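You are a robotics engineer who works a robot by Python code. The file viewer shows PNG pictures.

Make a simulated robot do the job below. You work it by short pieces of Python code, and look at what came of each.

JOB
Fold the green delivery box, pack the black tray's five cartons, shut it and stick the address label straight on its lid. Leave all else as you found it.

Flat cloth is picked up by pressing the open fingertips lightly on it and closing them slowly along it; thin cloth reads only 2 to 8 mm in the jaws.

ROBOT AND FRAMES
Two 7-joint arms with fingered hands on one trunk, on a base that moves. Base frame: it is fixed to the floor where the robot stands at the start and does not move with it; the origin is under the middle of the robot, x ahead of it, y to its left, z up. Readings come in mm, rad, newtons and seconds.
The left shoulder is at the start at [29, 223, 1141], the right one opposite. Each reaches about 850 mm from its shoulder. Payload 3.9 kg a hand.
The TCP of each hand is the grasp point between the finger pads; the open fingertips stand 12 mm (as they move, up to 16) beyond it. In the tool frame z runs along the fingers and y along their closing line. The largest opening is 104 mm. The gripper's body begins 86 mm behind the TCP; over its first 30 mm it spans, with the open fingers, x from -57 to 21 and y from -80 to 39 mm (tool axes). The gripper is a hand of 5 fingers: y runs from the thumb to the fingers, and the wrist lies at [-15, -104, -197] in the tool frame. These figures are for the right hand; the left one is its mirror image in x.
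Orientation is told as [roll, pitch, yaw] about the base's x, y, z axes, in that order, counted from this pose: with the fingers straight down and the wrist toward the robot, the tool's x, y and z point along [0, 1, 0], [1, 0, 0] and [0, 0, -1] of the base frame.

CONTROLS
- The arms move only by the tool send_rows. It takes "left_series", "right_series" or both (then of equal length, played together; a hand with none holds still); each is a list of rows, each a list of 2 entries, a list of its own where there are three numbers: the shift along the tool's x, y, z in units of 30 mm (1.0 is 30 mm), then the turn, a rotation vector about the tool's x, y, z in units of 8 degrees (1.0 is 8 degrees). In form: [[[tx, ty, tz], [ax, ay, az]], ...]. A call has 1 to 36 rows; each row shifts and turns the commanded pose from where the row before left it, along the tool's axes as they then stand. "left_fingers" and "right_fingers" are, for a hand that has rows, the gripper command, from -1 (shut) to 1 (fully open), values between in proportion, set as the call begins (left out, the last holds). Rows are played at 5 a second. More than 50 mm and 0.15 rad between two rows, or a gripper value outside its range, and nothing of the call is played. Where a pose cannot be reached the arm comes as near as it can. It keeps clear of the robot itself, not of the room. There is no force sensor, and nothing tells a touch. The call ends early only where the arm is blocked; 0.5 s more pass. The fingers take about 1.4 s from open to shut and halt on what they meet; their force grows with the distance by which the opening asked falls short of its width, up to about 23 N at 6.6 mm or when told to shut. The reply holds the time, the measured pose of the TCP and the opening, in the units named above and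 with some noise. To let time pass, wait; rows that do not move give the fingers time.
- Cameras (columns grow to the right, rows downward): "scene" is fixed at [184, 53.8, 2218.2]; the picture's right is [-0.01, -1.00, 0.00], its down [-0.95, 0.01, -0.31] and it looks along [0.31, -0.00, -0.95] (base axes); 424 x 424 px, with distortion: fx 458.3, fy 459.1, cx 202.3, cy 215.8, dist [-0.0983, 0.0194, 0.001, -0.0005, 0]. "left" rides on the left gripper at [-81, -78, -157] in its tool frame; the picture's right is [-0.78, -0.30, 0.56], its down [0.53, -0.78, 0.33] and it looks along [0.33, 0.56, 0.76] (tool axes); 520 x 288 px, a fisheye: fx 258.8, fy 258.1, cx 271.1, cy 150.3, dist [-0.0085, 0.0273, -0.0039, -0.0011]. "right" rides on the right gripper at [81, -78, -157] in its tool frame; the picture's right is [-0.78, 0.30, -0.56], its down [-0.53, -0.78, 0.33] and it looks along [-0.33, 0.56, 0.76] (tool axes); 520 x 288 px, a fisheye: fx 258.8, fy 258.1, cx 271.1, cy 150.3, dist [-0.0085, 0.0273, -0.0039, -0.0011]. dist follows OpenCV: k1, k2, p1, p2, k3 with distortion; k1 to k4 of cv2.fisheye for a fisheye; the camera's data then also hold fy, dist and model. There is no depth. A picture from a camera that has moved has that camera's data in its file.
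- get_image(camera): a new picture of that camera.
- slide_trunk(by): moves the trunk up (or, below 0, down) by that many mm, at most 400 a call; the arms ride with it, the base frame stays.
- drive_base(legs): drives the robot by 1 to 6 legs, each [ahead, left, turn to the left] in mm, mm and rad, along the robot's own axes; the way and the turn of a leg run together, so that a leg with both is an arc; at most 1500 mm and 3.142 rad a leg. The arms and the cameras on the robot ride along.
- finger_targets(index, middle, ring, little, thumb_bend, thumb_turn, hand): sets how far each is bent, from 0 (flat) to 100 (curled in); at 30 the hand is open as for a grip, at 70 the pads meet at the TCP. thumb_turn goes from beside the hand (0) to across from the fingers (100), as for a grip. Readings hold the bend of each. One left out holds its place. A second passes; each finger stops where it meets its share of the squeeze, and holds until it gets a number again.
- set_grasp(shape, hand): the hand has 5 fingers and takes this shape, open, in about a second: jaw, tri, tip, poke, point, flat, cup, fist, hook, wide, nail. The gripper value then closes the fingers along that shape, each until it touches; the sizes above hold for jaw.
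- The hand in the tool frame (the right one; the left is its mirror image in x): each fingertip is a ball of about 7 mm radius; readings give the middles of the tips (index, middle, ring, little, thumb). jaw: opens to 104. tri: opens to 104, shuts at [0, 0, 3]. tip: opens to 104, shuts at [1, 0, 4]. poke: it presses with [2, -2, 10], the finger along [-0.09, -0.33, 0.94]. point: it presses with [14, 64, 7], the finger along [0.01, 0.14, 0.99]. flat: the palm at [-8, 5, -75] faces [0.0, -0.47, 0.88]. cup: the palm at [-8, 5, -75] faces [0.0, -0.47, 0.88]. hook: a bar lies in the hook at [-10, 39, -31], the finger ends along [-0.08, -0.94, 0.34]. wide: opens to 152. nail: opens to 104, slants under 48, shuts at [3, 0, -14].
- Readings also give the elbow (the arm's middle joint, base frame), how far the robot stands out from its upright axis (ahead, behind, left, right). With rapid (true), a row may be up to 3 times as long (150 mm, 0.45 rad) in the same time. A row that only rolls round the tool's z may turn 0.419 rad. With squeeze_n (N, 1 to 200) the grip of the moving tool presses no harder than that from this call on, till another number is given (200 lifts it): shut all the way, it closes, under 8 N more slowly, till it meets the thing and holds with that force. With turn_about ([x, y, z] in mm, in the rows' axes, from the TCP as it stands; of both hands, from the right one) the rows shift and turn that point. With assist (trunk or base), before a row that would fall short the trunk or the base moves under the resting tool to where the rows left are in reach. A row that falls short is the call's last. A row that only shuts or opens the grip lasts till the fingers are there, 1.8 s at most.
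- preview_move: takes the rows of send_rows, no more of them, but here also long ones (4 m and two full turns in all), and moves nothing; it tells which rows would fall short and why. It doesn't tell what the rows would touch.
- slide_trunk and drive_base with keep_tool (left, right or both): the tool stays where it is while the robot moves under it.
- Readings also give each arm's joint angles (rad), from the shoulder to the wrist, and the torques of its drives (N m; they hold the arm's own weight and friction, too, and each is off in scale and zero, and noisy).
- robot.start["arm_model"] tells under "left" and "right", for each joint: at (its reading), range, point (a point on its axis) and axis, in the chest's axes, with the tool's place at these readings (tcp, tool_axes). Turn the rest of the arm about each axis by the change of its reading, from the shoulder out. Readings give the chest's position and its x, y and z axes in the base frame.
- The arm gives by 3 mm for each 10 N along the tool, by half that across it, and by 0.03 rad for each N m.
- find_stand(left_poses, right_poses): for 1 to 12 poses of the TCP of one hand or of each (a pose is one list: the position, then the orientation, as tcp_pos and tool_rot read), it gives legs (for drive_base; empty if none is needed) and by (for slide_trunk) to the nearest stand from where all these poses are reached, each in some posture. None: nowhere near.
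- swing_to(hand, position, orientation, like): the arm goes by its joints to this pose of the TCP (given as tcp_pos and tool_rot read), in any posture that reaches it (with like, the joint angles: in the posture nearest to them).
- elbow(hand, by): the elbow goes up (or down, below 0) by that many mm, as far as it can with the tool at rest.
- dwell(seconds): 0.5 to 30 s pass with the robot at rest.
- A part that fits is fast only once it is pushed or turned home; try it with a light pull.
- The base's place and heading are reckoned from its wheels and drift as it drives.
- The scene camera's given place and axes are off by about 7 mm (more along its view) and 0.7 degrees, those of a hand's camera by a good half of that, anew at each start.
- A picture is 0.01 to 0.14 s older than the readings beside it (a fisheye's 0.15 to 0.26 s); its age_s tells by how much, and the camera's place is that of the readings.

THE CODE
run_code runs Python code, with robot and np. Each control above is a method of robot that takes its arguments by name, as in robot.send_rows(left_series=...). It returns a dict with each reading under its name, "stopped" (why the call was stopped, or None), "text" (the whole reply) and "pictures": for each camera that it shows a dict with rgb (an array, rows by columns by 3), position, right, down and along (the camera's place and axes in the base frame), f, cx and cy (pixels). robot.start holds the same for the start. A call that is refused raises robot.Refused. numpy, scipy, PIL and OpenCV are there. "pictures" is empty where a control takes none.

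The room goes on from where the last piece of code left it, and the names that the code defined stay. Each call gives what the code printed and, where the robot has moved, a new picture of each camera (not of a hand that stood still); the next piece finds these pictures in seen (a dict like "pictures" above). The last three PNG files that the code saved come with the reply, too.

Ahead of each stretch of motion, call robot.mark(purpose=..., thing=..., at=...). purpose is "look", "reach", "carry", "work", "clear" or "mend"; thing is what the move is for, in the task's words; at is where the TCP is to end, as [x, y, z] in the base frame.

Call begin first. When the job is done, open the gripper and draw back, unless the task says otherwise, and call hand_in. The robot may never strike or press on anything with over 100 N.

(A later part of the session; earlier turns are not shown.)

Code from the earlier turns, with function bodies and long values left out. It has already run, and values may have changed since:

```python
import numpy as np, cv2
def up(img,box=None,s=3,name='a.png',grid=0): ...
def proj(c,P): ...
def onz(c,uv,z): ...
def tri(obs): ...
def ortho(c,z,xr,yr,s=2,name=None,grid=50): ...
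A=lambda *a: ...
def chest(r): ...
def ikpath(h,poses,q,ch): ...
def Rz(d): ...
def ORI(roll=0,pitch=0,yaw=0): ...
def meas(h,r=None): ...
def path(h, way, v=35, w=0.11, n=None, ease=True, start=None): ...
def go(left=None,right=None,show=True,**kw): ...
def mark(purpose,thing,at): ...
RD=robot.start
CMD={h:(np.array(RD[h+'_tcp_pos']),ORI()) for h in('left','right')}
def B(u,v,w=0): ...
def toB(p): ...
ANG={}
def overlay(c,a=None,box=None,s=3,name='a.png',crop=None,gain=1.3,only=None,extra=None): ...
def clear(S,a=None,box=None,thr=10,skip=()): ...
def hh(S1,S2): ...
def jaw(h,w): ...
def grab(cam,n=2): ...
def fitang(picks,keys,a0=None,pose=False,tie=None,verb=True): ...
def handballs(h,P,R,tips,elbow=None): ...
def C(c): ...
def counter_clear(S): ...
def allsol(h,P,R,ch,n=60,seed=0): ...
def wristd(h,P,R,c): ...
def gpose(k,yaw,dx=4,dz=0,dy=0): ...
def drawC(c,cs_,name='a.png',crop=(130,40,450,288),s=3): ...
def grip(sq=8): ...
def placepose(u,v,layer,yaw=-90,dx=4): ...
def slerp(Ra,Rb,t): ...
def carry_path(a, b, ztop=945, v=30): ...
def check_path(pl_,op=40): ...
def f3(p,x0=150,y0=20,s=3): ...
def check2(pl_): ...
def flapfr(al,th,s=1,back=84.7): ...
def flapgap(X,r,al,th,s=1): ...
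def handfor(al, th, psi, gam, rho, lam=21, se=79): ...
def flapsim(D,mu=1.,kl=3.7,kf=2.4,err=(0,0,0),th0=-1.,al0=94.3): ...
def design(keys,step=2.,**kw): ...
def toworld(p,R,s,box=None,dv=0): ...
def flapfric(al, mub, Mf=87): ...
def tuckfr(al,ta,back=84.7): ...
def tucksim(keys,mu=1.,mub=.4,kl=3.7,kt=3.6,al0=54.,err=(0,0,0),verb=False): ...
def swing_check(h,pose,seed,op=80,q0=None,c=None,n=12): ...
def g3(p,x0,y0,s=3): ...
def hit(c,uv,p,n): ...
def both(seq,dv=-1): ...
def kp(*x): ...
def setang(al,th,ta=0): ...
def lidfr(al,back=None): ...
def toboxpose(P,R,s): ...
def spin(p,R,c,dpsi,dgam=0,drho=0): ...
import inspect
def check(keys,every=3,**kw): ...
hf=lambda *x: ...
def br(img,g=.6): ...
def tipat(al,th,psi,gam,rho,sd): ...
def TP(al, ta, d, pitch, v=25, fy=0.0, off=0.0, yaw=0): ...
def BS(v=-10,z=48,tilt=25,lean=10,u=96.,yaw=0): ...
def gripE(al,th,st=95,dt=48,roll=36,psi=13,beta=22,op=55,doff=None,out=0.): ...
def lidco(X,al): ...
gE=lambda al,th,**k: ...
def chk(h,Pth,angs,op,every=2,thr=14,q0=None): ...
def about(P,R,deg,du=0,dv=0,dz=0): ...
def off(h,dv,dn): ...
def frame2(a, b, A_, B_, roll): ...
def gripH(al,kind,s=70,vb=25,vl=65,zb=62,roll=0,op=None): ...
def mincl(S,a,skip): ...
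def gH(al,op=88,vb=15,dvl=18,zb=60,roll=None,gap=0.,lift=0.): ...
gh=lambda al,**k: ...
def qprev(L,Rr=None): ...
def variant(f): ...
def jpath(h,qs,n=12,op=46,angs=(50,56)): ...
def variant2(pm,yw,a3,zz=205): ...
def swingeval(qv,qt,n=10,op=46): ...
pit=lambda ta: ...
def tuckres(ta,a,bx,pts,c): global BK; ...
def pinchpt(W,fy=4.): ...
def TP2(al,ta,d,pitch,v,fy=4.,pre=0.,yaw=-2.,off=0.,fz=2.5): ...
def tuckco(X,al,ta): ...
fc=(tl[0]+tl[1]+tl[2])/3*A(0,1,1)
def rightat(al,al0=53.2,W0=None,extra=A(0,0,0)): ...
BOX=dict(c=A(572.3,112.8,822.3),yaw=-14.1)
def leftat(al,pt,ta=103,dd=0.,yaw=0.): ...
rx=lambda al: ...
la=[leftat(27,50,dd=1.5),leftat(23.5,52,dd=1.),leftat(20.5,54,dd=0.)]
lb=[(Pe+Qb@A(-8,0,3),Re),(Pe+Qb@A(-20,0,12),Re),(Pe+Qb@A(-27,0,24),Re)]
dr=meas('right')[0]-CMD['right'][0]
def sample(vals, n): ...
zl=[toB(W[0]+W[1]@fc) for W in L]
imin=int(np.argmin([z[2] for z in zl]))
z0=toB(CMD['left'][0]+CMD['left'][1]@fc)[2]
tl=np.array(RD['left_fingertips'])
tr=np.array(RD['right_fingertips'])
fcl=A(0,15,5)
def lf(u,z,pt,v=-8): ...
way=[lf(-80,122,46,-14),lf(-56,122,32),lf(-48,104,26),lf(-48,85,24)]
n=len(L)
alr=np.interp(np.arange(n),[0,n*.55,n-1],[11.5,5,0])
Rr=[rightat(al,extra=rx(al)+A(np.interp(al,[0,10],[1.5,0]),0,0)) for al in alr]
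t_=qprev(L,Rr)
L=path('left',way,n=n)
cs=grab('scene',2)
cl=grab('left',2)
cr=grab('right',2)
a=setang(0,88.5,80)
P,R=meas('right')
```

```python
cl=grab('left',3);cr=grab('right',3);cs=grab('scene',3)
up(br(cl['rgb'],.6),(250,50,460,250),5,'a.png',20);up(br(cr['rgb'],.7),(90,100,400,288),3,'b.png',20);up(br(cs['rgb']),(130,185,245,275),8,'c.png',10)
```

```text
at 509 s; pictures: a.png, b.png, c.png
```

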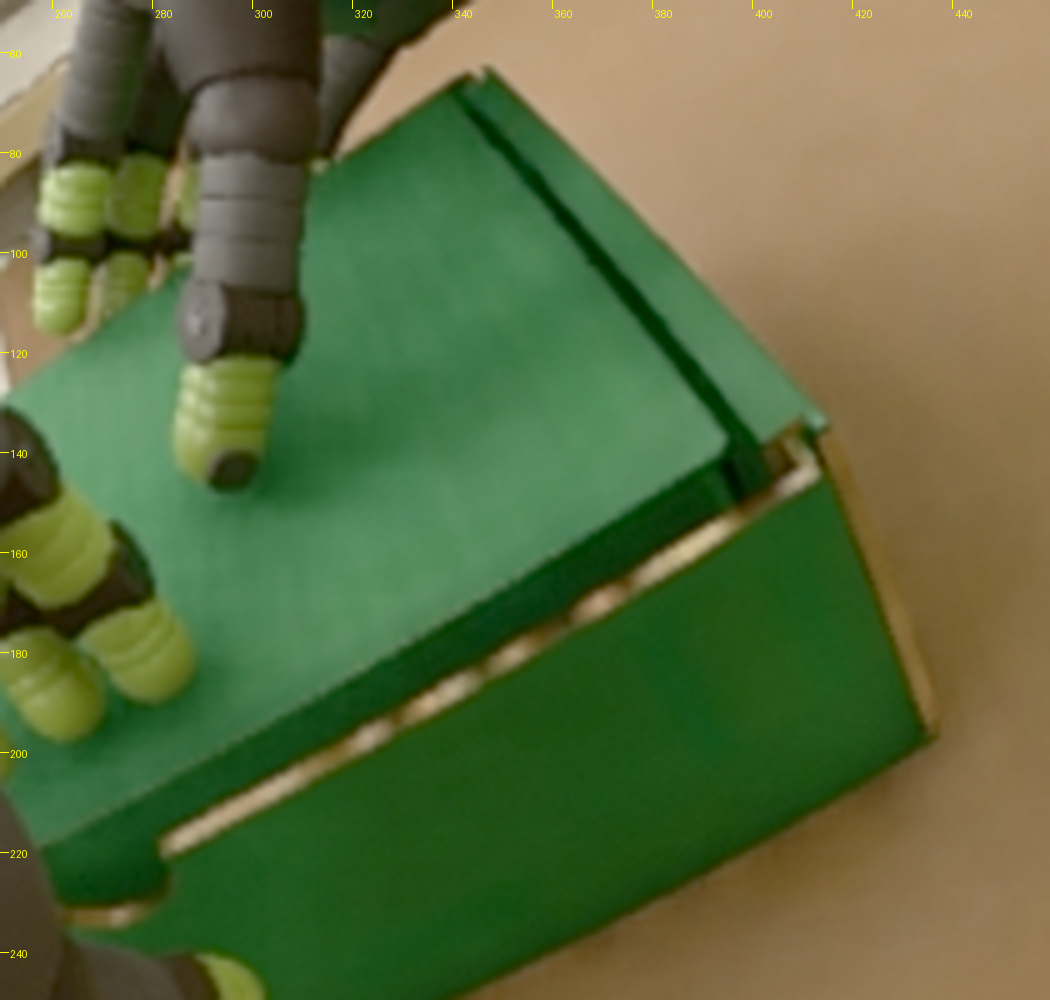

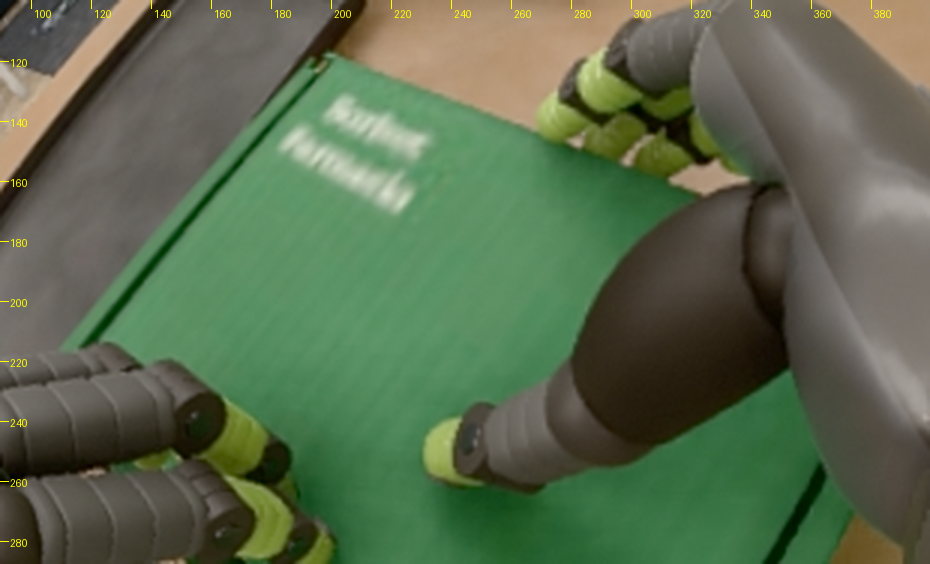

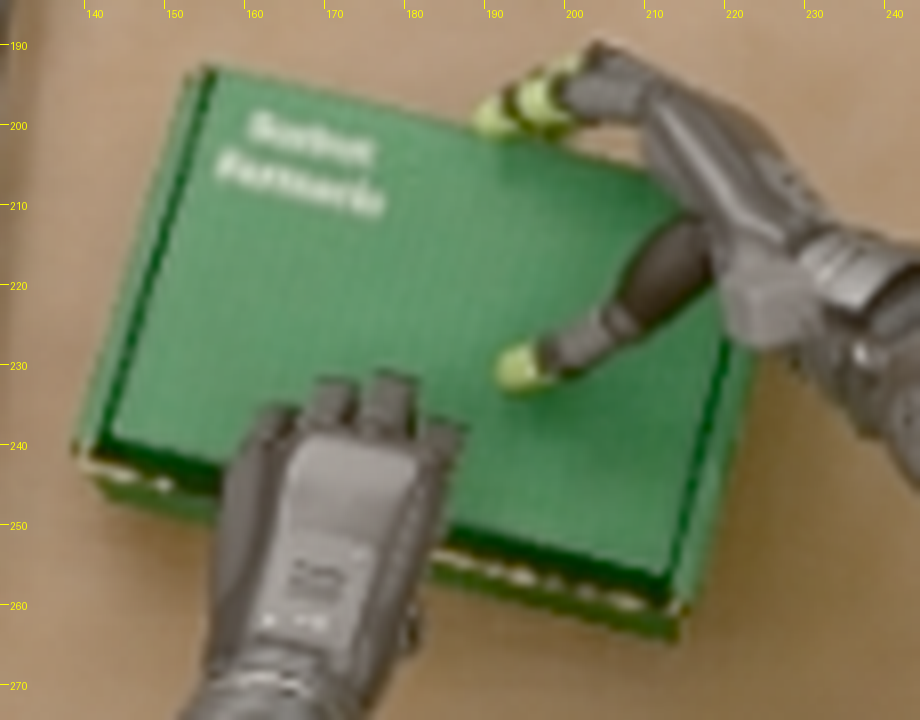

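```python
pk=[(cl,(395.5,138.5),'lid',302,-107),(cl,(340.5,68),'lid',155.5,-107),(cl,(413.5,143),'front',-154.5,-114),(cl,(436.5,196),'base',-77,-117),
    (cr,(199.5,117.5),'back',155,114),
    (cs,(139.5,241.5),'front',-154.5,114),(cs,(214.7,260),'front',-154.5,-114),(cs,(143.3,239),'lid',302,107),(cs,(213.3,256.5),'lid',302,-107),(cs,(156.3,194),'lid',155.5,107)]
a,bx=fitang(pk,['lid','back','front'],a0=setang(-1,88.5,82),pose=True);print(bx,180-a['back']-a['lid'])
print('lid corner',toB(tri([(C(cl),(395.5,138.5)),(C(cs),(213.3,256.5))])[0]) if False else '')
up(cs['rgb'],(295,120,365,185),12,'a.png',10)
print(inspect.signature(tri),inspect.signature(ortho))
```

```text
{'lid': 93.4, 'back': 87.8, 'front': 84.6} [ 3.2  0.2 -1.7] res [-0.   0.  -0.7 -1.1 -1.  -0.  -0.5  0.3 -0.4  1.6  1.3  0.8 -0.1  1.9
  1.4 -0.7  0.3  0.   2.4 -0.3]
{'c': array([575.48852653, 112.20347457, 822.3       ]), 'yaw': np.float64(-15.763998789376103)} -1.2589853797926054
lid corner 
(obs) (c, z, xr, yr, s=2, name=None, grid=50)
at 509 s; pictures: a.png
```

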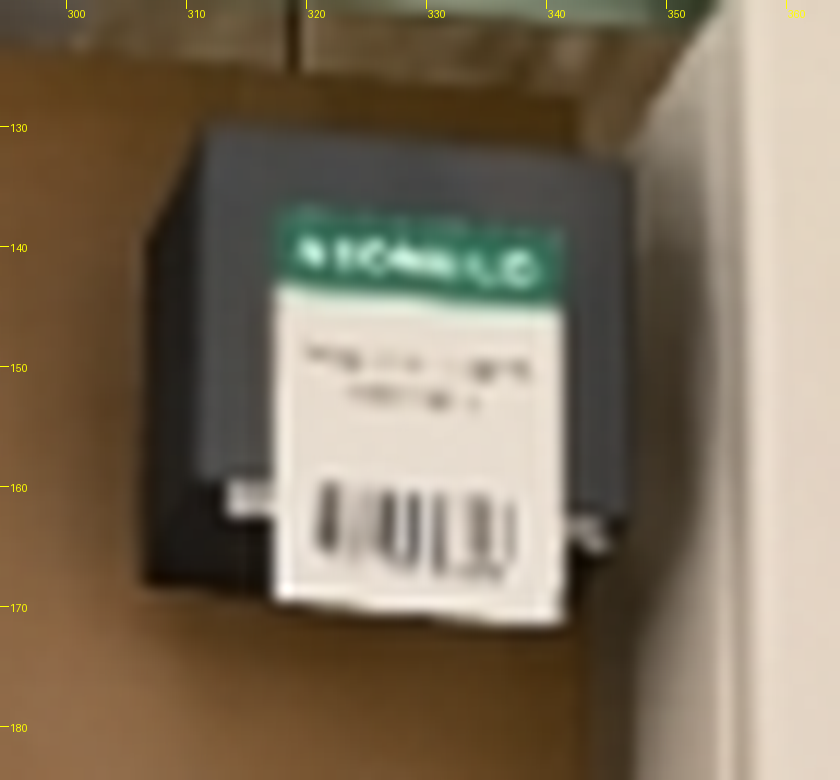

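```python
BOX=dict(c=A(575.5,112.6,822.3),yaw=-15.2);BK=87.5;ANG.update(back=87.5,front=85,lid=93.7,tuck=82,flapL=88.5,flapR=88.5)
lab=[onz(C(cs),uv,894) for uv in ((317.2,169.5),(341.7,171.7),(317.5,136.3),(341.3,138.6))];print(np.round(lab,1))
ch=chest(RD);chR=ch
for yw,pt in ((-16,60),(-22,60),(-16,50),(-10,50)):
    R=ORI(0,-pt,yw);W=(A(766,-347,894),R);sol=allsol('right',*W,ch,n=14)
    print(yw,pt,wristd('right',*W,ch))
    for q in sol[:14]:
        el=ikpath('right',[W],q,ch)[0][2];S=handballs('right',*W,jaw('right',30),el)
        if counter_clear(S)[0]>10: print('    ',q.round(2),el.round(),counter_clear(S),min((round(np.hypot(max(391.6+.109*c[1]-c[0],0),max(c[2]-820.5,0))-r_),n_) for n_,c,r_ in S))
```

```text
[[ 758.4 -306.6  894. ]
 [ 750.3 -384.8  894. ]
 [ 875.8 -318.8  894. ]
 [ 867.3 -396.7  894. ]]
-16 60 606
     [ 0.63  0.39 -0.25  0.76 -2.83 -0.34 -2.98] [ 275. -197.  983.] (25, 'little2') (38, 'wrist')
     [ 1.24 -0.    2.27  0.76  0.45 -1.07 -2.54] [ 406. -117. 1098.] (25, 'little2') (38, 'wrist')
     [ 0.66  0.13  0.44  0.76 -1.04  0.44  0.87] [ 305. -132.  971.] (25, 'little2') (38, 'wrist')
     [ 0.63  0.39 -0.25  0.76 -2.84 -0.34 -2.98] [ 275. -197.  983.] (25, 'little2') (38, 'wrist')
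     [ 0.63  0.39 -0.25  0.76 -2.84 -0.34 -2.97] [ 275. -197.  983.] (25, 'little2') (38, 'wrist')
     [ 0.66  0.13  0.44  0.76  2.1  -0.44 -2.27] [ 305. -132.  971.] (25, 'little2') (38, 'wrist')
     [ 0.7   0.52 -0.66  0.76 -2.15 -0.43  2.97] [ 272. -228. 1005.] (25, 'little2') (38, 'wrist')
     [ 0.75  0.56 -0.83  0.76 -1.95 -0.48  2.91] [ 274. -238. 1016.] (25, 'little2') (38, 'wrist')
-22 60 601
     [ 1.22 -0.09  2.15  0.81  0.67 -0.99 -2.58] [ 409.  -90. 1092.] (26, 'littleT') (38, 'wrist')
     [ 0.66  0.04  0.55  0.81 -1.04  0.38  0.74] [ 313. -106.  969.] (26, 'littleT') (38, 'wrist')
     [ 0.65  0.06  0.5   0.81  2.17 -0.36 -2.43] [ 310. -109.  968.] (26, 'littleT') (38, 'wrist')
     [ 0.71  0.51 -0.73  0.81 -1.75 -0.49  2.61] [ 273. -226. 1004.] (26, 'littleT') (38, 'wrist')
     [ 0.67  0.48 -0.6   0.81 -1.89 -0.44  2.63] [ 272. -216.  995.] (26, 'littleT') (38, 'wrist')
-16 50 591
     [ 1.16  0.71 -1.78  0.9   2.13  0.59 -0.43] [ 299. -282. 1107.] (24, 'little2') (47, 'thumbT')
     [ 1.29 -0.09  2.12  0.91  0.35 -0.93 -2.33] [ 418.  -93. 1115.] (24, 'little2') (47, 'thumbT')
     [ 0.62  0.21  0.22  0.9  -1.65  0.24  1.68] [ 291. -151.  968.] (24, 'little2') (47, 'thumbT')
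     [ 0.64  0.14  0.37  0.9   1.38 -0.32 -1.5 ] [ 301. -134.  969.] (24, 'little2') (47, 'thumbT')
-10 50 598
     [ 0.71  0.56 -0.55  0.84 -2.84 -0.15 -2.68] [ 266. -240. 1012.] (15, 'wrist') (47, 'thumbT')
     [ 1.29 -0.02  2.13  0.84  0.23 -1.   -2.28] [ 412. -115. 1113.] (15, 'wrist') (47, 'thumbT')
     [ 0.65  0.26  0.2   0.84 -1.49  0.36  1.55] [ 291. -168.  977.] (15, 'wrist') (47, 'thumbT')
     [ 0.71  0.56 -0.56  0.84 -2.79 -0.16 -2.72] [ 266. -241. 1013.] (15, 'wrist') (47, 'thumbT')
     [ 0.74  0.6  -0.67  0.84 -2.47 -0.18 -2.95] [ 266. -248. 1021.] (15, 'wrist') (47, 'thumbT')
     [ 0.88  0.69 -1.12  0.84 -1.78 -0.32  2.98] [ 274. -273. 1058.] (15, 'wrist') (47, 'thumbT')
     [ 0.89  0.69 -1.12  0.84 -1.77 -0.32  2.98] [ 274. -273. 1059.] (15, 'wrist') (47, 'thumbT')
at 509 s; pictures: none, as the robot has not moved
```

```python
def tabclear(S): return min((round(np.hypot(max(391.6+.109*c[1]-c[0],0),max(c[2]-820.5,0))-r_),n_) for n_,c,r_ in S)
P0,Rr0=CMD['right'];Qb=Rz(BOX['yaw'])
def plan(pt,yw):
    Rg=ORI(0,-pt,yw);G=A(766,-346,894);d_=Rz(yw)@A(1,0,0)
    A1=[(P0+Qb@A(8,-8,28),Rr0),(A(632,-30,965),slerp(Rr0,Rg,.3)),(A(655,-190,950),slerp(Rr0,Rg,.72)),(A(690,-300,912),Rg),(G-48*d_+A(0,0,2),Rg)]
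    rel=yw+6;Rp=Qb@ORI(0,-70,rel)
    B1=[(G,Rg),(G+A(-12,6,22),Rg),(A(690,-250,950),slerp(Rg,Rp,.3)),(A(590,-20,965),slerp(Rg,Rp,.8)),(B(-38,0,125),Rp),(B(-38,0,101),Rp)]
    return A1,B1
for pt,yw in ((60,-16),(52,-14)):
    A1,B1=plan(pt,yw);Ra=path('right',A1,v=38,w=.14);Rb=path('right',B1,v=42,w=.14,start=Ra[-1]);print(pt,yw,len(Ra),len(Rb),qprev(None,Ra)[:120])
    o=ikpath('right',Ra+Rb,RD['right_joint angles'],ch)
    for i,(x,W) in enumerate(zip(o,Ra+Rb)):
        if i%3==0 or i in(len(Ra)-1,len(o)-1):
            S=handballs('right',*W,jaw('right',36),x[2]);print('  ',i,W[0].round(),x[0].round(2),round(x[1],1),x[2].round(),counter_clear(S),tabclear(S),clear(S,ANG,thr=8))
```

```text
60 -16 17 18 every row is in reach
   0 [612.  76. 930.] [ 0.75  0.63 -0.96  1.7   1.3  -0.68  0.72] 0.0 [ 262. -253. 1023.] (81, 'fore') (78, 'littleT') back/littleT:-2 lid/littleT:-2 lid/ringT:1 back/ringT:2 back/little2:3 lid/little2:3 back/ring2:5 lid/ring2:5
   3 [624.  24. 958.] [ 0.76  0.73 -0.9   1.8   1.11 -0.69  0.84] 0.0 [ 245. -278. 1040.] (55, 'fore') (113, 'littleT') 
   6 [637. -66. 964.] [ 0.59  0.83 -0.75  1.91  0.6  -0.66  0.99] 0.0 [ 199. -293. 1033.] (34, 'fore') (125, 'thumbT') 
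   9 [ 651. -167.  953.] [ 0.34  0.79 -0.5   1.86  0.1  -0.51  1.04] 0.0 [ 154. -278. 1000.] (45, 'fore') (108, 'thumbT') 
   12 [ 672. -258.  930.] [ 0.19  0.43 -0.12  1.59 -0.43 -0.17  0.92] 0.0 [ 153. -185.  929.] (104, 'wrist') (79, 'thumbT') 
   15 [ 704. -318.  904.] [ 0.33  0.28  0.09  1.23 -0.54  0.15  0.78] 0.0 [ 207. -153.  927.] (47, 'littleT') (48, 'wrist') 
   16 [ 720. -333.  896.] [ 0.41  0.27  0.11  1.09 -0.54  0.22  0.76] 0.0 [ 230. -155.  937.] (34, 'littleT') (40, 'wrist') 
   18 [ 765. -346.  896.] [ 0.62  0.24  0.15  0.78 -0.55  0.34  0.66] 0.0 [ 287. -157.  969.] (26, 'littleT') (40, 'wrist') 
   21 [ 713. -288.  943.] [ 0.33  0.23  0.06  1.38 -0.55  0.02  0.75] 0.0 [ 209. -137.  922.] (90, 'littleT') (72, 'fore') 
   24 [ 656. -183.  957.] [ 0.09 -0.07  0.1   1.75 -0.7  -0.05  0.61] 0.0 [159. -25. 894.] (188, 'littleT') (72, 'fore') 
   27 [607. -65. 964.] [-0.16 -0.37 -0.05  1.91  0.42  0.13 -0.82] 0.6 [105.  87. 915.] (299, 'littleT') (80, 'wrist') 
   30 [563.  54. 962.] [-0.34 -0.37 -0.43  1.86  0.66  0.51 -1.22] 0.0 [ 53. 105. 929.] (389, 'fore') (81, 'wrist') 
   33 [539. 123. 948.] [-0.37 -0.37 -0.61  1.71  0.63  0.77 -1.26] 0.0 [ 44. 110. 933.] (393, 'fore') (73, 'wrist') 
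   34 [539. 123. 923.] [-0.34 -0.35 -0.6   1.63  0.63  0.83 -1.2 ] 0.0 [ 49. 101. 927.] (384, 'fore') (50, 'wrist') lid/thumbT:-7 lid/thumb:-6 tuck/thumb:-3 front/thumb:-1
52 -14 17 18 every row is in reach
   0 [612.  77. 930.] [ 0.75  0.63 -0.96  1.69  1.29 -0.68  0.72] 0.0 [ 261. -253. 1022.] (81, 'fore') (77, 'littleT') back/littleT:-3 lid/littleT:-3 lid/ringT:0 back/ringT:2 back/little2:2 lid/little2:2 back/ring2:4 lid/ring2:4
   3 [624.  22. 958.] [ 0.77  0.73 -0.91  1.79  1.13 -0.7   0.82] 0.0 [ 246. -278. 1042.] (54, 'fore') (113, 'littleT') 
   6 [638. -71. 964.] [ 0.65  0.85 -0.79  1.89  0.69 -0.67  0.95] 0.0 [ 204. -300. 1045.] (29, 'fore') (125, 'thumbT') 
   9 [ 652. -174.  952.] [ 0.44  0.87 -0.6   1.84  0.24 -0.54  1.01] 0.0 [ 164. -296. 1025.] (28, 'fore') (108, 'thumbT') 
   12 [ 674. -262.  928.] [ 0.26  0.62 -0.29  1.61 -0.27 -0.31  0.98] 0.0 [ 155. -237.  962.] (65, 'fore') (79, 'thumbT') 
   15 [ 705. -320.  903.] [ 0.36  0.5  -0.18  1.29 -0.4  -0.06  0.93] 0.0 [ 193. -213.  954.] (45, 'littleT') (53, 'thumbT') 
   16 [ 719. -334.  896.] [ 0.43  0.48 -0.18  1.17 -0.41  0.01  0.92] 0.0 [ 213. -211.  960.] (32, 'little2') (46, 'thumbT') 
   18 [ 765. -346.  896.] [ 0.62  0.4  -0.18  0.88 -0.44  0.12  0.88] 0.0 [ 269. -200.  981.] (25, 'littleT') (46, 'thumbT') 
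   21 [ 713. -288.  943.] [ 0.35  0.44 -0.16  1.43 -0.45 -0.18  0.9 ] 0.0 [ 197. -195.  944.] (90, 'littleT') (92, 'thumbT') 
   24 [ 656. -183.  957.] [ 0.09  0.12 -0.05  1.79 -0.73 -0.24  0.81] 0.0 [147. -84. 896.] (187, 'littleT') (84, 'fore') 
   27 [607. -65. 964.] [-0.12 -0.12 -0.23  1.94 -1.59 -0.31  1.36] 0.2 [ 96.  10. 894.] (298, 'littleT') (89, 'fore') 
   30 [563.  54. 962.] [-0.21 -0.13 -0.6   1.88 -2.   -0.69  1.6 ] 0.0 [ 67.  27. 900.] (313, 'fore') (84, 'wrist') 
   33 [539. 123. 948.] [-0.23 -0.18 -0.77  1.73 -2.17 -0.9   1.68] 0.0 [ 66.  47. 905.] (333, 'fore') (73, 'wrist') 
   34 [539. 123. 923.] [-0.21 -0.16 -0.77  1.65 -2.18 -0.95  1.75] 0.0 [ 70.  40. 902.] (326, 'fore') (50, 'wrist') lid/thumbT:-7 lid/thumb:-6 tuck/thumb:-3 front/thumb:-1
at 509 s; pictures: scene
```

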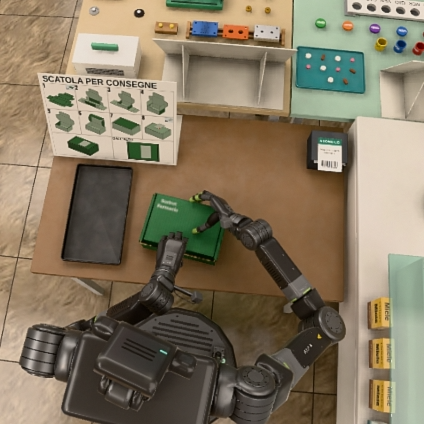

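```python
Rg=ORI(0,-60,-16);G=A(766,-346,894);d_=Rz(-16)@A(1,0,0)
A1=[(P0+Qb@A(8,-6,30),Rr0),(A(640,-20,962),slerp(Rr0,Rg,.38)),(A(662,-185,950),slerp(Rr0,Rg,.78)),(A(690,-295,918),Rg),(G-50*d_+A(0,0,8),Rg)]
Ra=path('right',A1,v=38,w=.14);o=ikpath('right',Ra,RD['right_joint angles'],ch);print(len(Ra))
SS=[handballs('right',*W,jaw('right',86),x[2]) for W,x in zip(Ra,o)]
print([counter_clear(S)[0] for S in SS],min(tabclear(S) for S in SS),[clear(S,ANG,thr=8) for S in SS[:4]],o[-1][0].round(2))
Pl,Rl=CMD['left'];n=len(Ra);La=[(Pl+A(0,0,np.interp(i,[n-6,n-1],[0,16])),Rl) for i in range(n)]
t_=qprev(La,Ra);print(t_)
if 'every row' in t_ and min(counter_clear(S)[0] for S in SS)>=28:
    mark('reach','address label',Ra[-1][0])
    r=go(left=La,right=Ra)
    cs=grab('scene',3);cl=grab('left',3);cr=grab('right',3)
    up(cs['rgb'],(270,120,365,215),10,'a.png',10);overlay(cl,ANG,BOX,s=2,name='b.png',gain=1.5);up(cr['rgb'],(160,60,460,288),4,'c.png',20)
```

```text
19
[82, 79, 74, 68, 63, 60, 59, 57, 55, 55, 52, 54, 64, 90, 107, 88, 71, 55, 41] (29, 'thumbT') ['', '', '', ''] [ 0.4   0.25  0.14  1.13 -0.72  0.22  0.91]
every row is in reach
t 513.7 stopped None
left tcp [507.9 119.3 919. ] rpy [ -0.2 -23.9 -14. ] err [-0.6 -1.3 -0.8] [-0.1  0.1 -0. ] w 41.1 elbow [247.3, 416.7, 893.9]
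   q [0.089, 0.129, -0.892, 2.271, 2.512, 1.457, -2.412] tau [6.32, -3.03, 0.61, 6.04, -0.68, -0.69, 0.03] bend [64.0, 61.0, 66.0, 68.0, 47.0, 100.0]
   tips [[-6.1, 14.1, 4.0], [12.3, 16.5, 5.9], [27.9, 12.8, 0.3], [41.4, 13.0, -12.2], [3.7, -41.4, 2.7]]
right tcp [ 718.1 -333.4  901.3] rpy [  0.5 -60.3 -16.4] err [ 0.2 -1.2 -0.7] [ 0.1 -0.3 -0. ] w 87.9 elbow [236.4, -136.1, 927.7]
   q [0.41, 0.202, 0.227, 1.133, -0.93, 0.258, 1.04] tau [13.13, 5.3, 1.46, 6.97, 0.24, 0.53, 0.09] bend [36.0, 36.0, 36.0, 38.0, 36.0, 98.0]
   tips [[6.2, 51.1, 3.4], [-10.7, 51.0, 4.3], [-26.6, 51.8, -0.4], [-43.2, 50.0, -15.2], [0.3, -52.5, 3.0]]
at 514 s; pictures: scene, right, left, a.png, b.png, c.png
```

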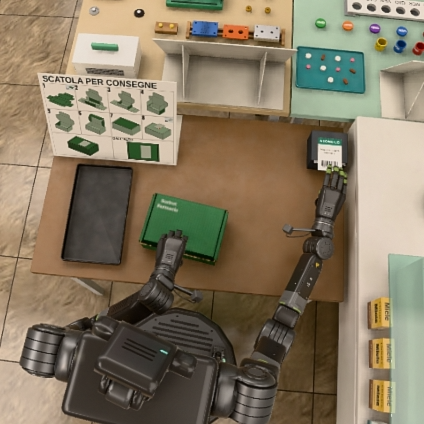

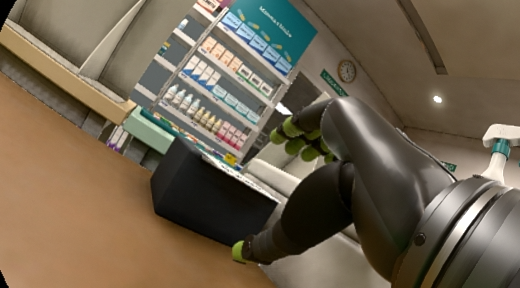

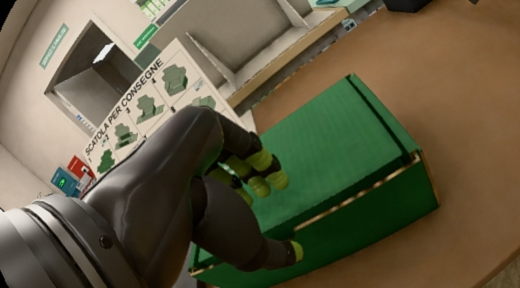

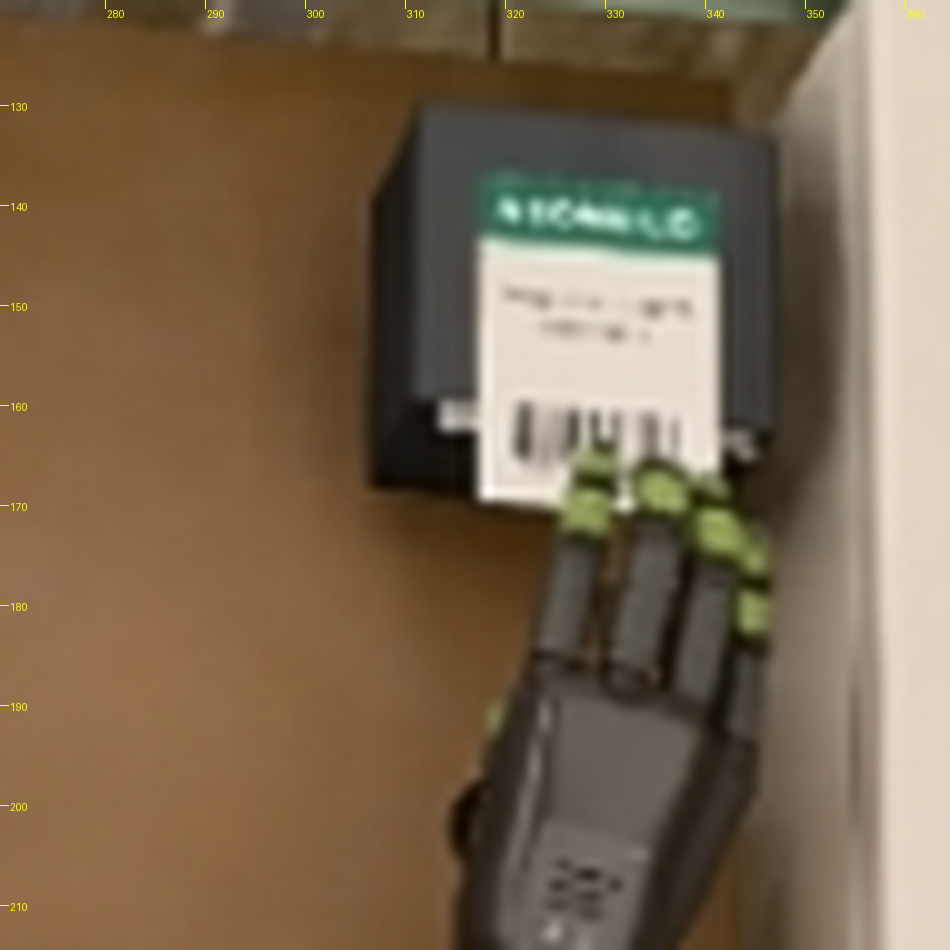

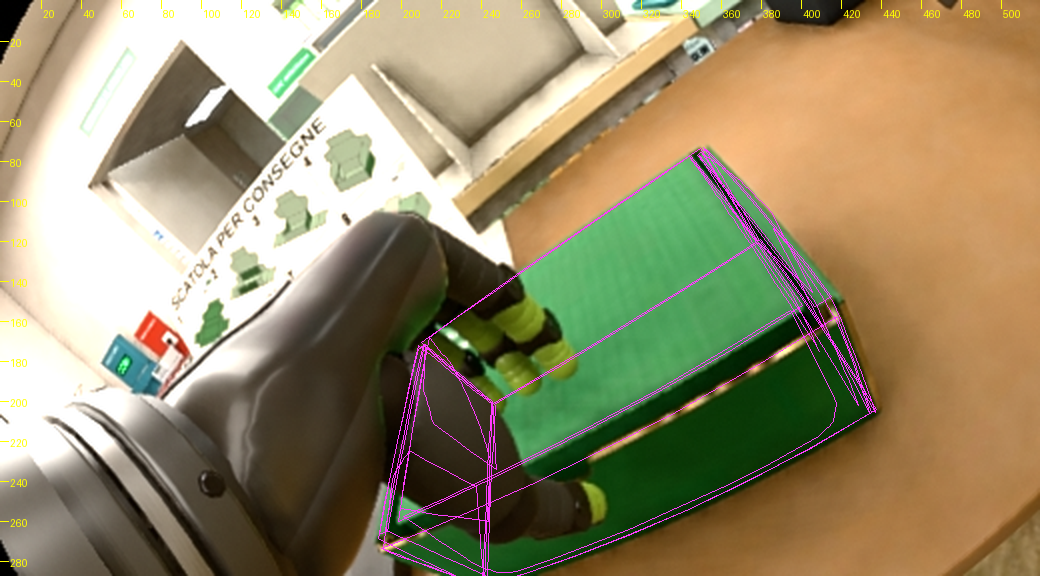

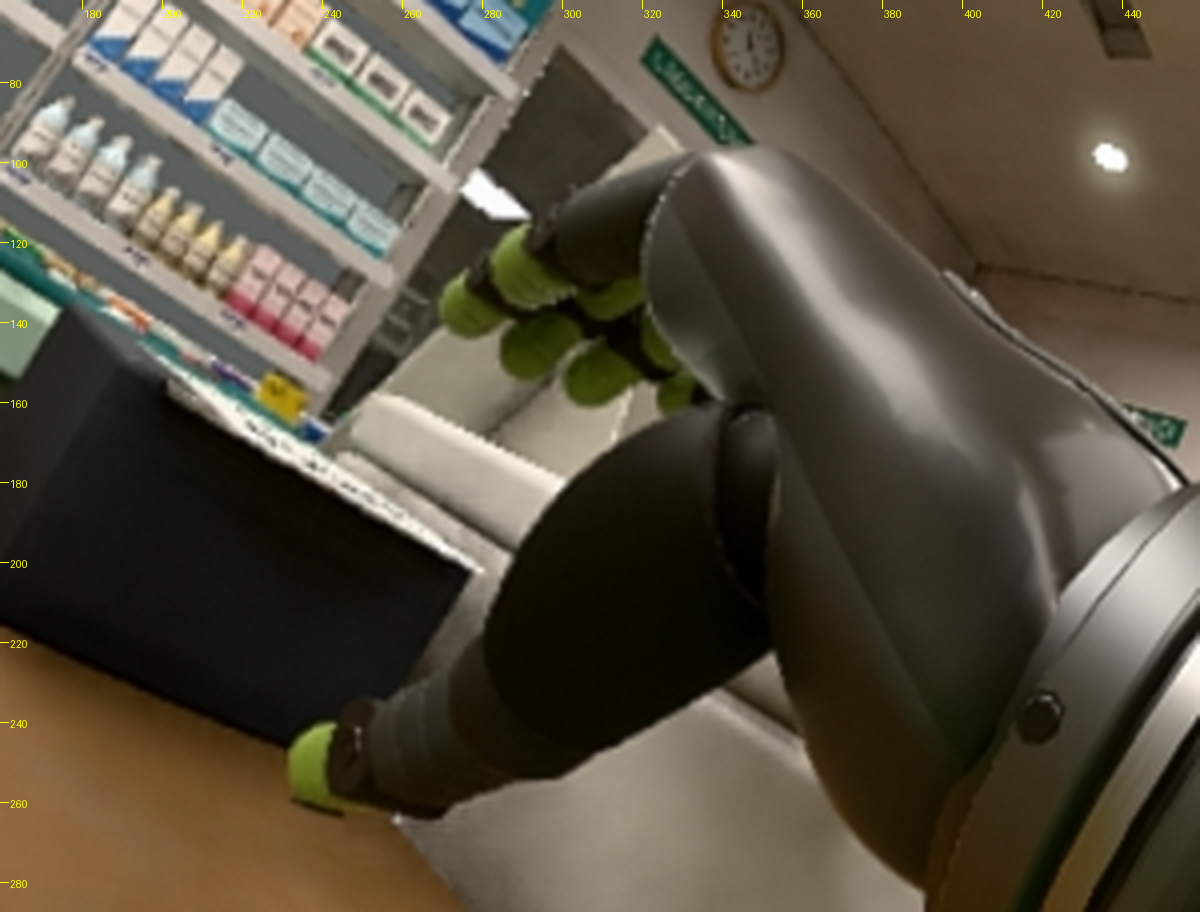

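```python
img=br(cr['rgb'],.7).copy()
pp=np.array([proj(C(cr),A(*p)) for p in ([758.4,-306.6,894],[750.3,-384.8,894],[875.8,-318.8,894],[867.3,-396.7,894])]).reshape(-1,2);print(pp.round(1))
up(img,(170,130,300,225),9,'a.png',10)
```

```text
[[216.5 166.5]
 [281.  203.8]
 [190.6 143.2]
 [237.9 172.5]]
at 514 s; pictures: a.png
```

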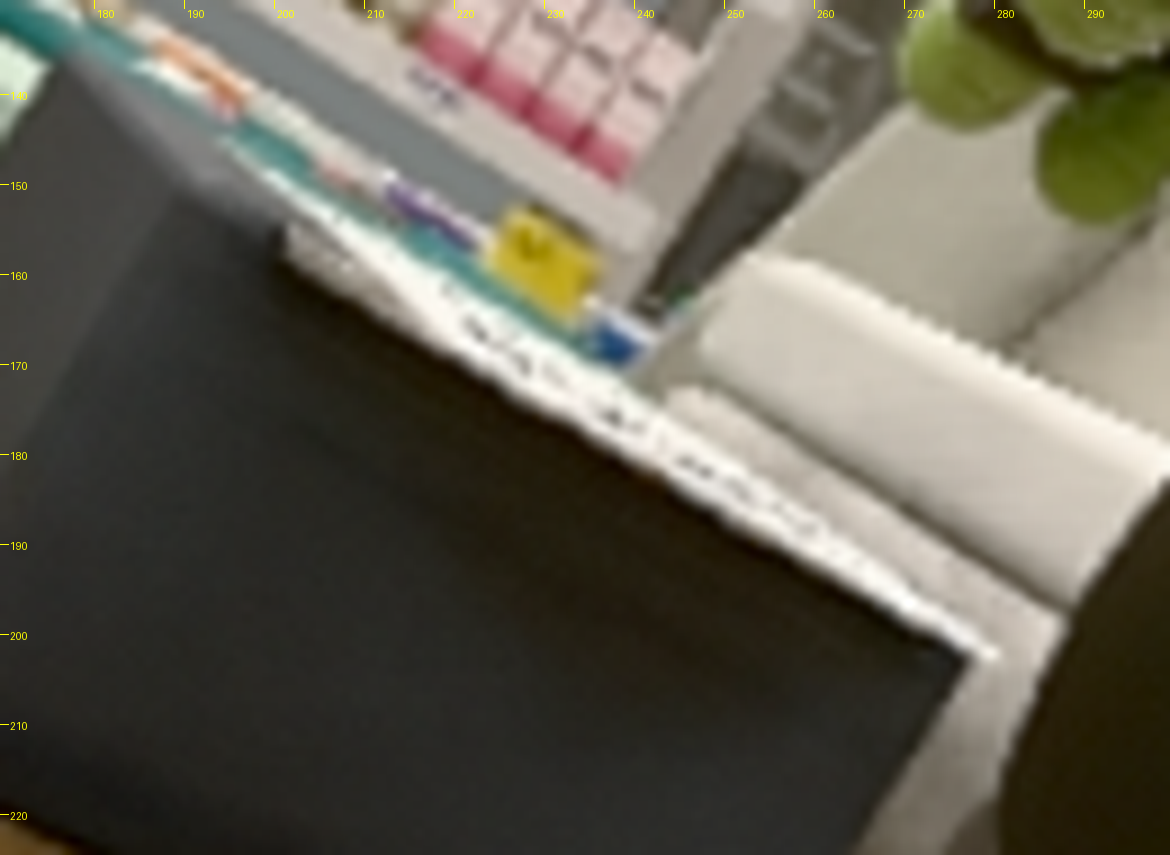

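```python
for nm,a_,b_ in (('FL',(317.2,169.5),(218,167.5)),('FR',(341.7,171.7),(280.5,202.3)),('bar FL',(313.3,162.3),(201.5,158.5)),('printer top FL',(310.8,159.3),(188.5,152)),('printer top BL',(311.3,130),(177.5,136))):
    print(nm,tri([(C(cs),a_),(C(cr),b_)]))
up(br(cr['rgb'],.6),(140,120,300,260),6,'a.png',10)
```

```text
FL (array([ 758.06907141, -307.31436049,  893.90846421]), [0.8, 0.8])
FR (array([ 750.29320642, -383.96541492,  895.03251161]), [0.7, 0.7])
bar FL (array([ 783.63436507, -299.43204623,  891.35960786]), [2.5, 2.5])
printer top FL (array([ 795.70340875, -291.4168035 ,  889.41098533]), [1.0, 1.0])
printer top BL (array([ 899.69884564, -303.53033564,  891.5892966 ]), [2.4, 2.4])
at 514 s; pictures: a.png
```

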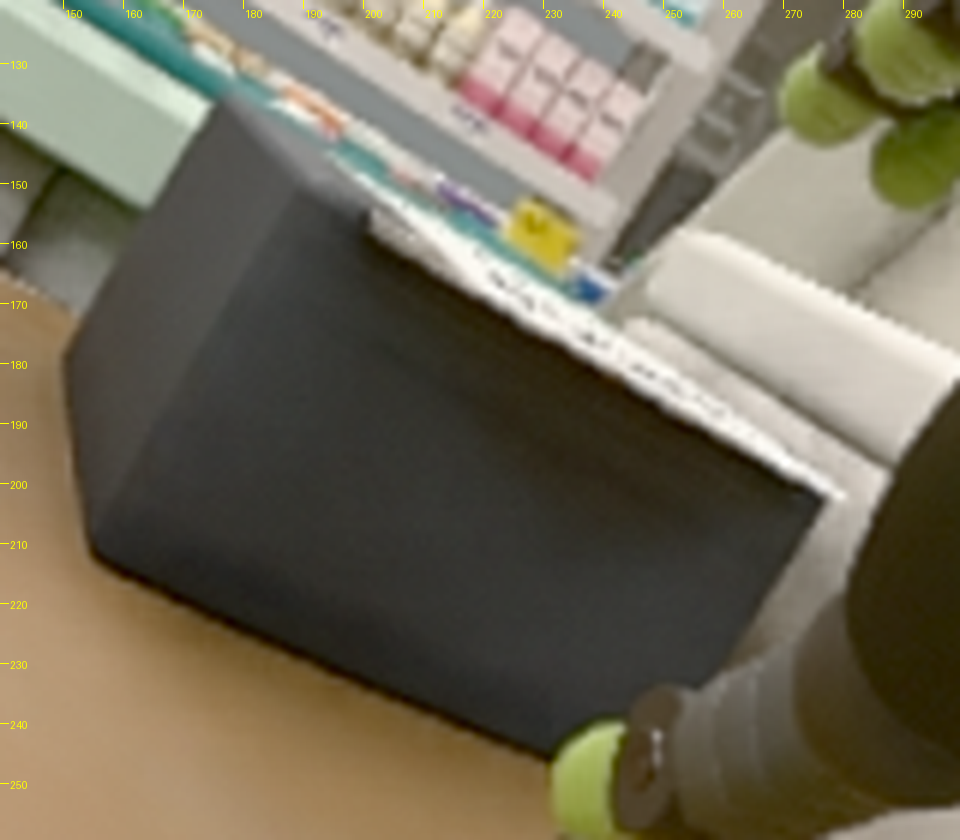

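```python
Rg=ORI(0,-62,-16);ax=Rz(-6)@A(1,0,0);pp_=A(754.2,-345.6,894.6)+13*ax;G=pp_-Rg@A(0,0,3.5)
Ra=path('right',[((CMD['right'][0]+G)/2+A(0,0,-2),Rg),(G,Rg)],v=11,w=.1);print(len(Ra),G.round(1),wristd('right',G,Rg,chest(RD)))
o=ikpath('right',Ra,RD['right_joint angles'],chest(RD));S=handballs('right',G,Rg,jaw('right',30),o[-1][2]);print(counter_clear(S),tabclear(S),o[-1][0].round(2))
t_=qprev(None,Ra);print(t_)
if 'every row' in t_:
    mark('reach','address label',G)
    r=go(right=Ra,right_fingers=2*28/152-1)
    cr=grab('right',3);cs=grab('scene',2);up(br(cr['rgb'],.7),(170,100,370,260),5,'a.png',10);up(cs['rgb'],(290,125,365,200),10,'b.png',10)
    P,R=meas('right');print([(P+R@np.array(t)).round(1).tolist() for t in RD['right_fingertips']])
```

```text
6 [ 764.2 -346.1  896.2] 606
(26, 'little2') (32, 'wrist') [ 0.64  0.15  0.39  0.76 -0.89  0.46  0.77]
every row is in reach
t 515.3 stopped None
right tcp [ 764.8 -346.7  895.5] rpy [  0.7 -62.2 -16.8] err [ 0.6 -0.6 -0.7] [ 0.3 -0.3 -0.1] w 26.8 elbow [301.8, -132.0, 967.6]
   q [0.642, 0.143, 0.394, 0.764, -0.885, 0.457, 0.768] tau [15.32, 4.61, 0.02, 6.73, 0.29, 0.75, 0.14] bend [59.0, 59.0, 59.0, 59.0, 60.0, 100.0]
   tips [[6.4, 20.7, 3.7], [-10.6, 21.1, 3.8], [-27.1, 22.2, 0.2], [-41.7, 24.1, -11.5], [-0.1, -22.4, 2.2]]
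[[779.0, -344.2, 912.1], [774.5, -360.7, 912.3], [767.4, -375.8, 914.9], [754.2, -387.2, 921.9], [756.6, -344.3, 874.7]]
at 515 s; pictures: scene, right, a.png, b.png
```

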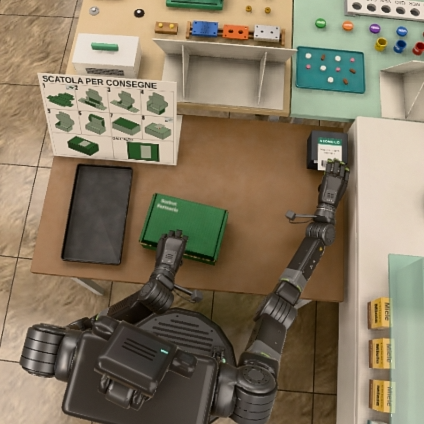

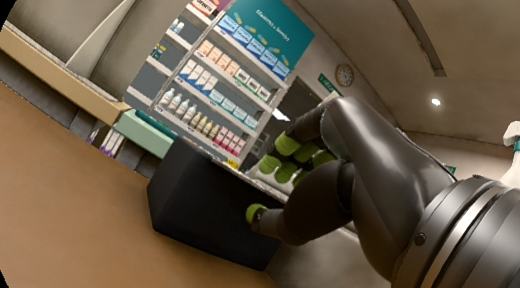

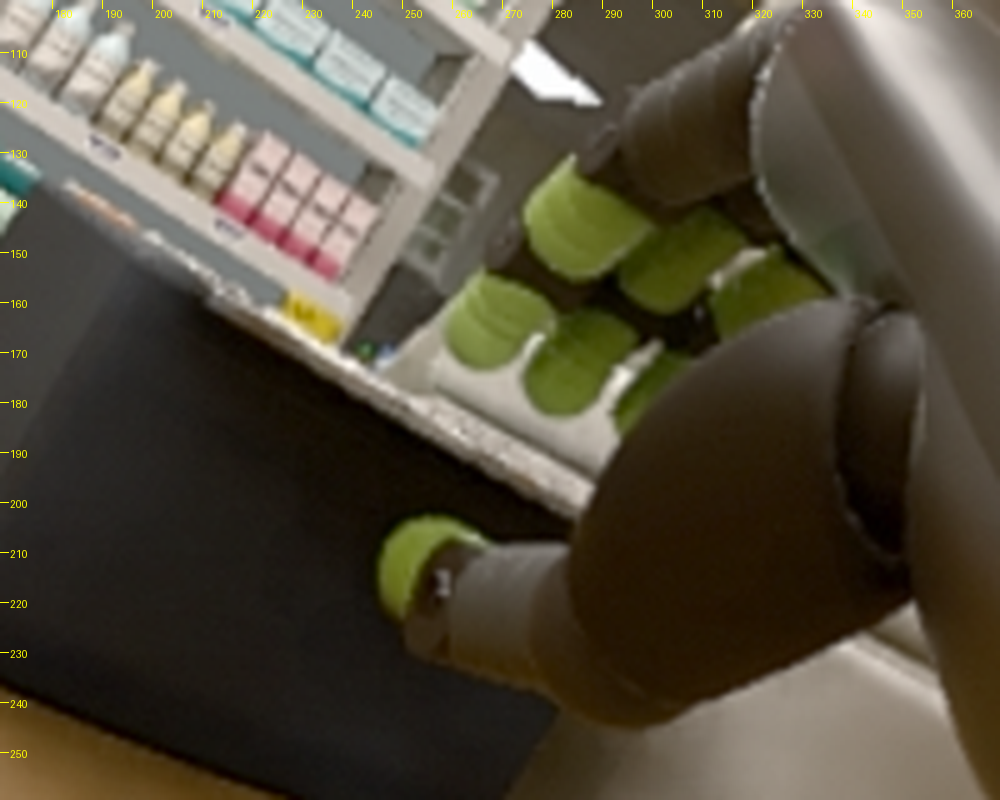

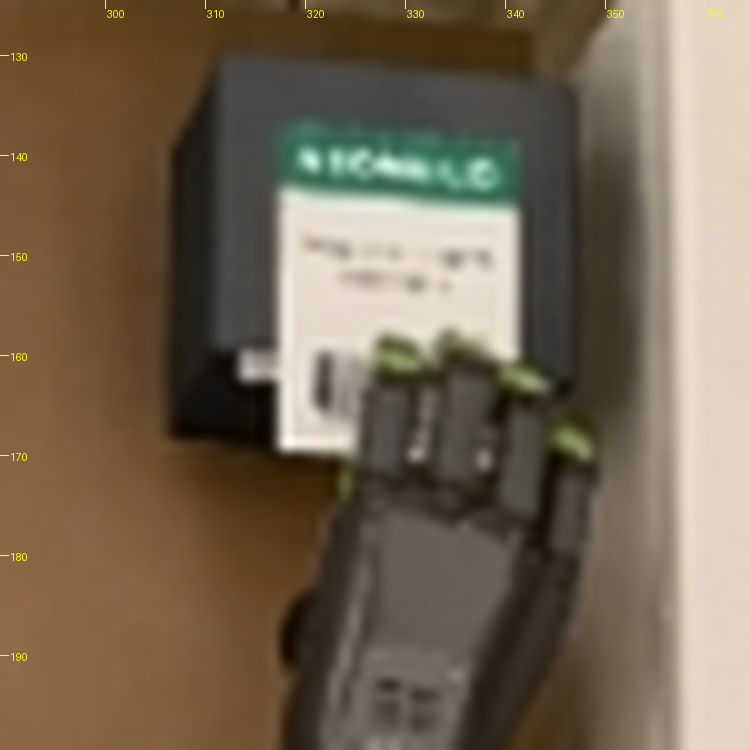

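```python
r=go(right=[CMD['right']],right_fingers=-1,squeeze_n=8)
cr=grab('right',3);cs=grab('scene',2);up(br(cr['rgb'],.7),(170,100,370,260),5,'a.png',10);up(cs['rgb'],(290,125,365,200),10,'b.png',10)
P,R=meas('right');print([(P+R@np.array(t)).round(1).tolist() for t in RD['right_fingertips']])
```

```text
t 516.9 stopped None
right tcp [ 764.8 -347.3  898.9] rpy [  0.5 -62.6 -16.5] err [ 0.6 -1.2  2.7] [ 0.  -0.6 -0.1] w 0.3 elbow [301.8, -132.0, 967.6]
   q [0.642, 0.143, 0.394, 0.77, -0.885, 0.457, 0.766] tau [13.13, 3.93, 0.65, 3.94, 0.1, 0.08, 0.1] bend [67.0, 70.0, 71.0, 72.0, 70.0, 100.0]
   tips [[5.6, 6.1, 4.6], [-10.6, 7.5, 4.5], [-28.1, 4.4, 1.7], [-42.1, 2.3, -11.4], [0.2, -7.1, 3.5]]
[[773.0, -343.8, 902.2], [769.0, -359.6, 903.4], [760.4, -375.3, 901.9], [744.4, -385.3, 906.0], [764.7, -347.0, 891.0]]
at 517 s; pictures: scene, right, a.png, b.png
```

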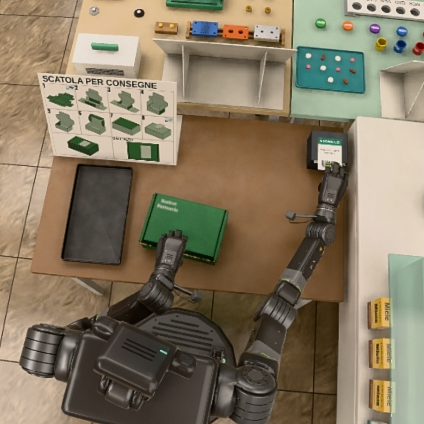

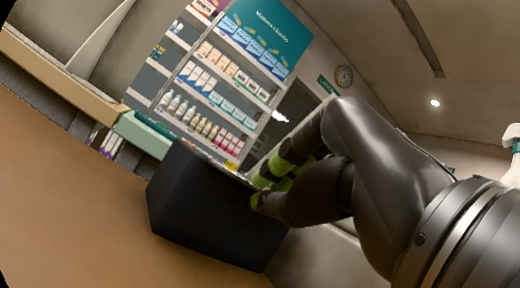

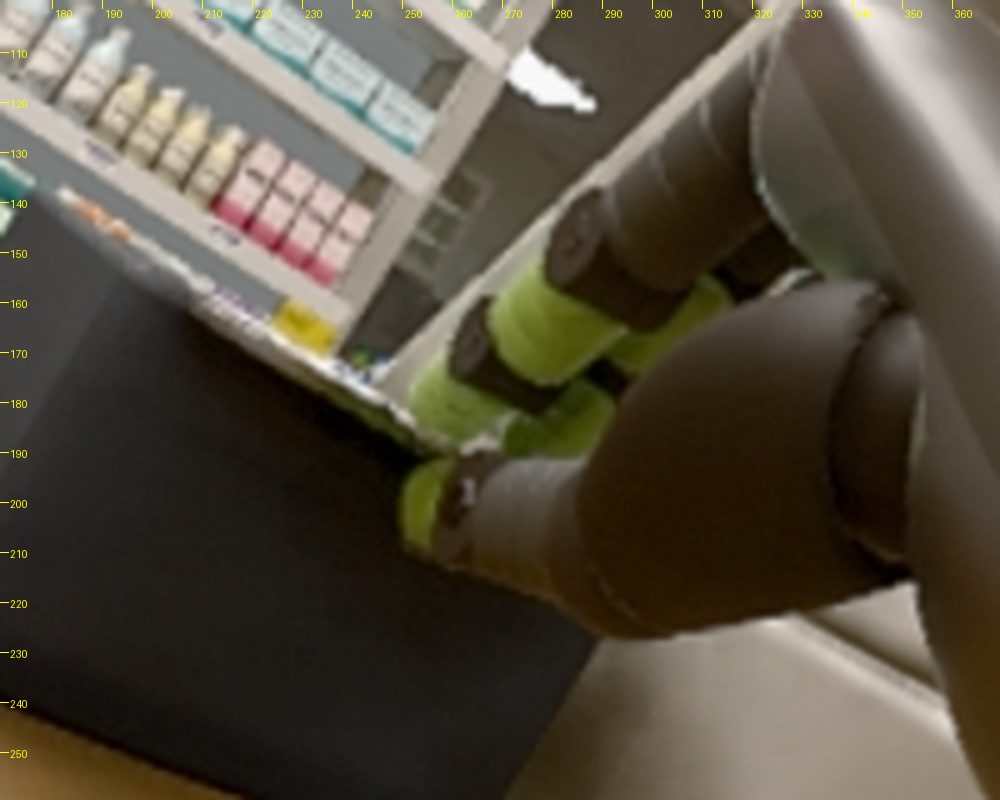

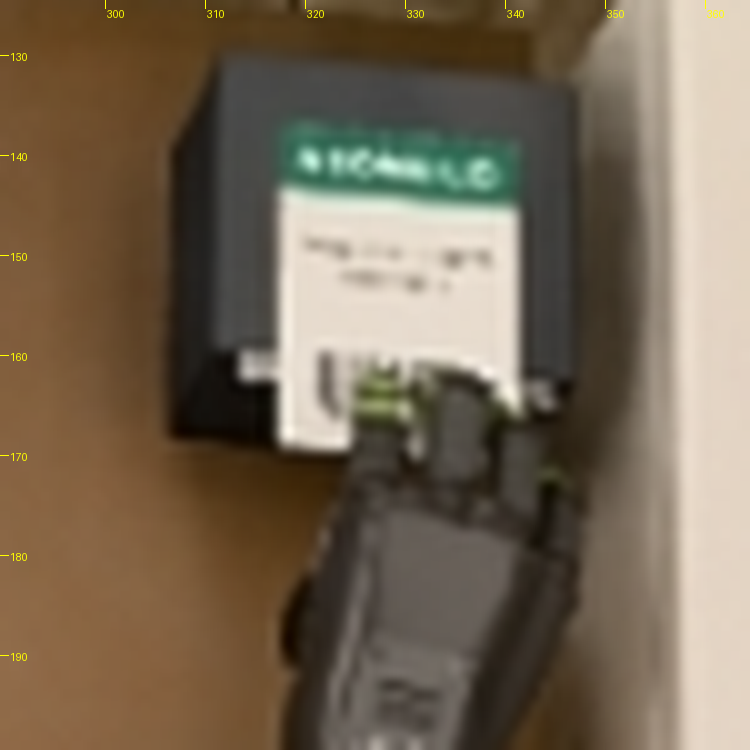

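```python
P0,R0_=CMD['right'];Ra=path('right',[(P0+A(0,0,15),R0_),(P0+A(-2,1,38),R0_)],v=7,w=.1);print(len(Ra),qprev(None,Ra))
mark('carry','address label',Ra[-1][0])
r=go(right=Ra)
cr=grab('right',3);cs=grab('scene',2);up(br(cr['rgb'],.7),(130,100,370,288),4,'a.png',10);up(cs['rgb'],(290,120,365,200),10,'b.png',10)
```

```text
7 every row is in reach
t 518.7 stopped None
right tcp [ 761.7 -346.2  933.6] rpy [  0.7 -62.1 -16.6] err [-0.5 -1.1 -0.6] [ 0.3 -0.2 -0. ] w 0.3 elbow [282.0, -145.3, 961.2]
   q [0.583, 0.195, 0.244, 0.956, -0.915, 0.3, 0.963] tau [15.1, 5.59, 0.97, 6.91, 0.24, 0.6, 0.13] bend [70.0, 70.0, 71.0, 72.0, 70.0, 100.0]
   tips [[6.9, 2.7, 3.7], [-9.9, 5.7, 3.7], [-26.5, 1.8, -0.6], [-42.1, 2.3, -11.4], [-0.1, -5.9, 2.4]]
at 519 s; pictures: scene, right, a.png, b.png
```

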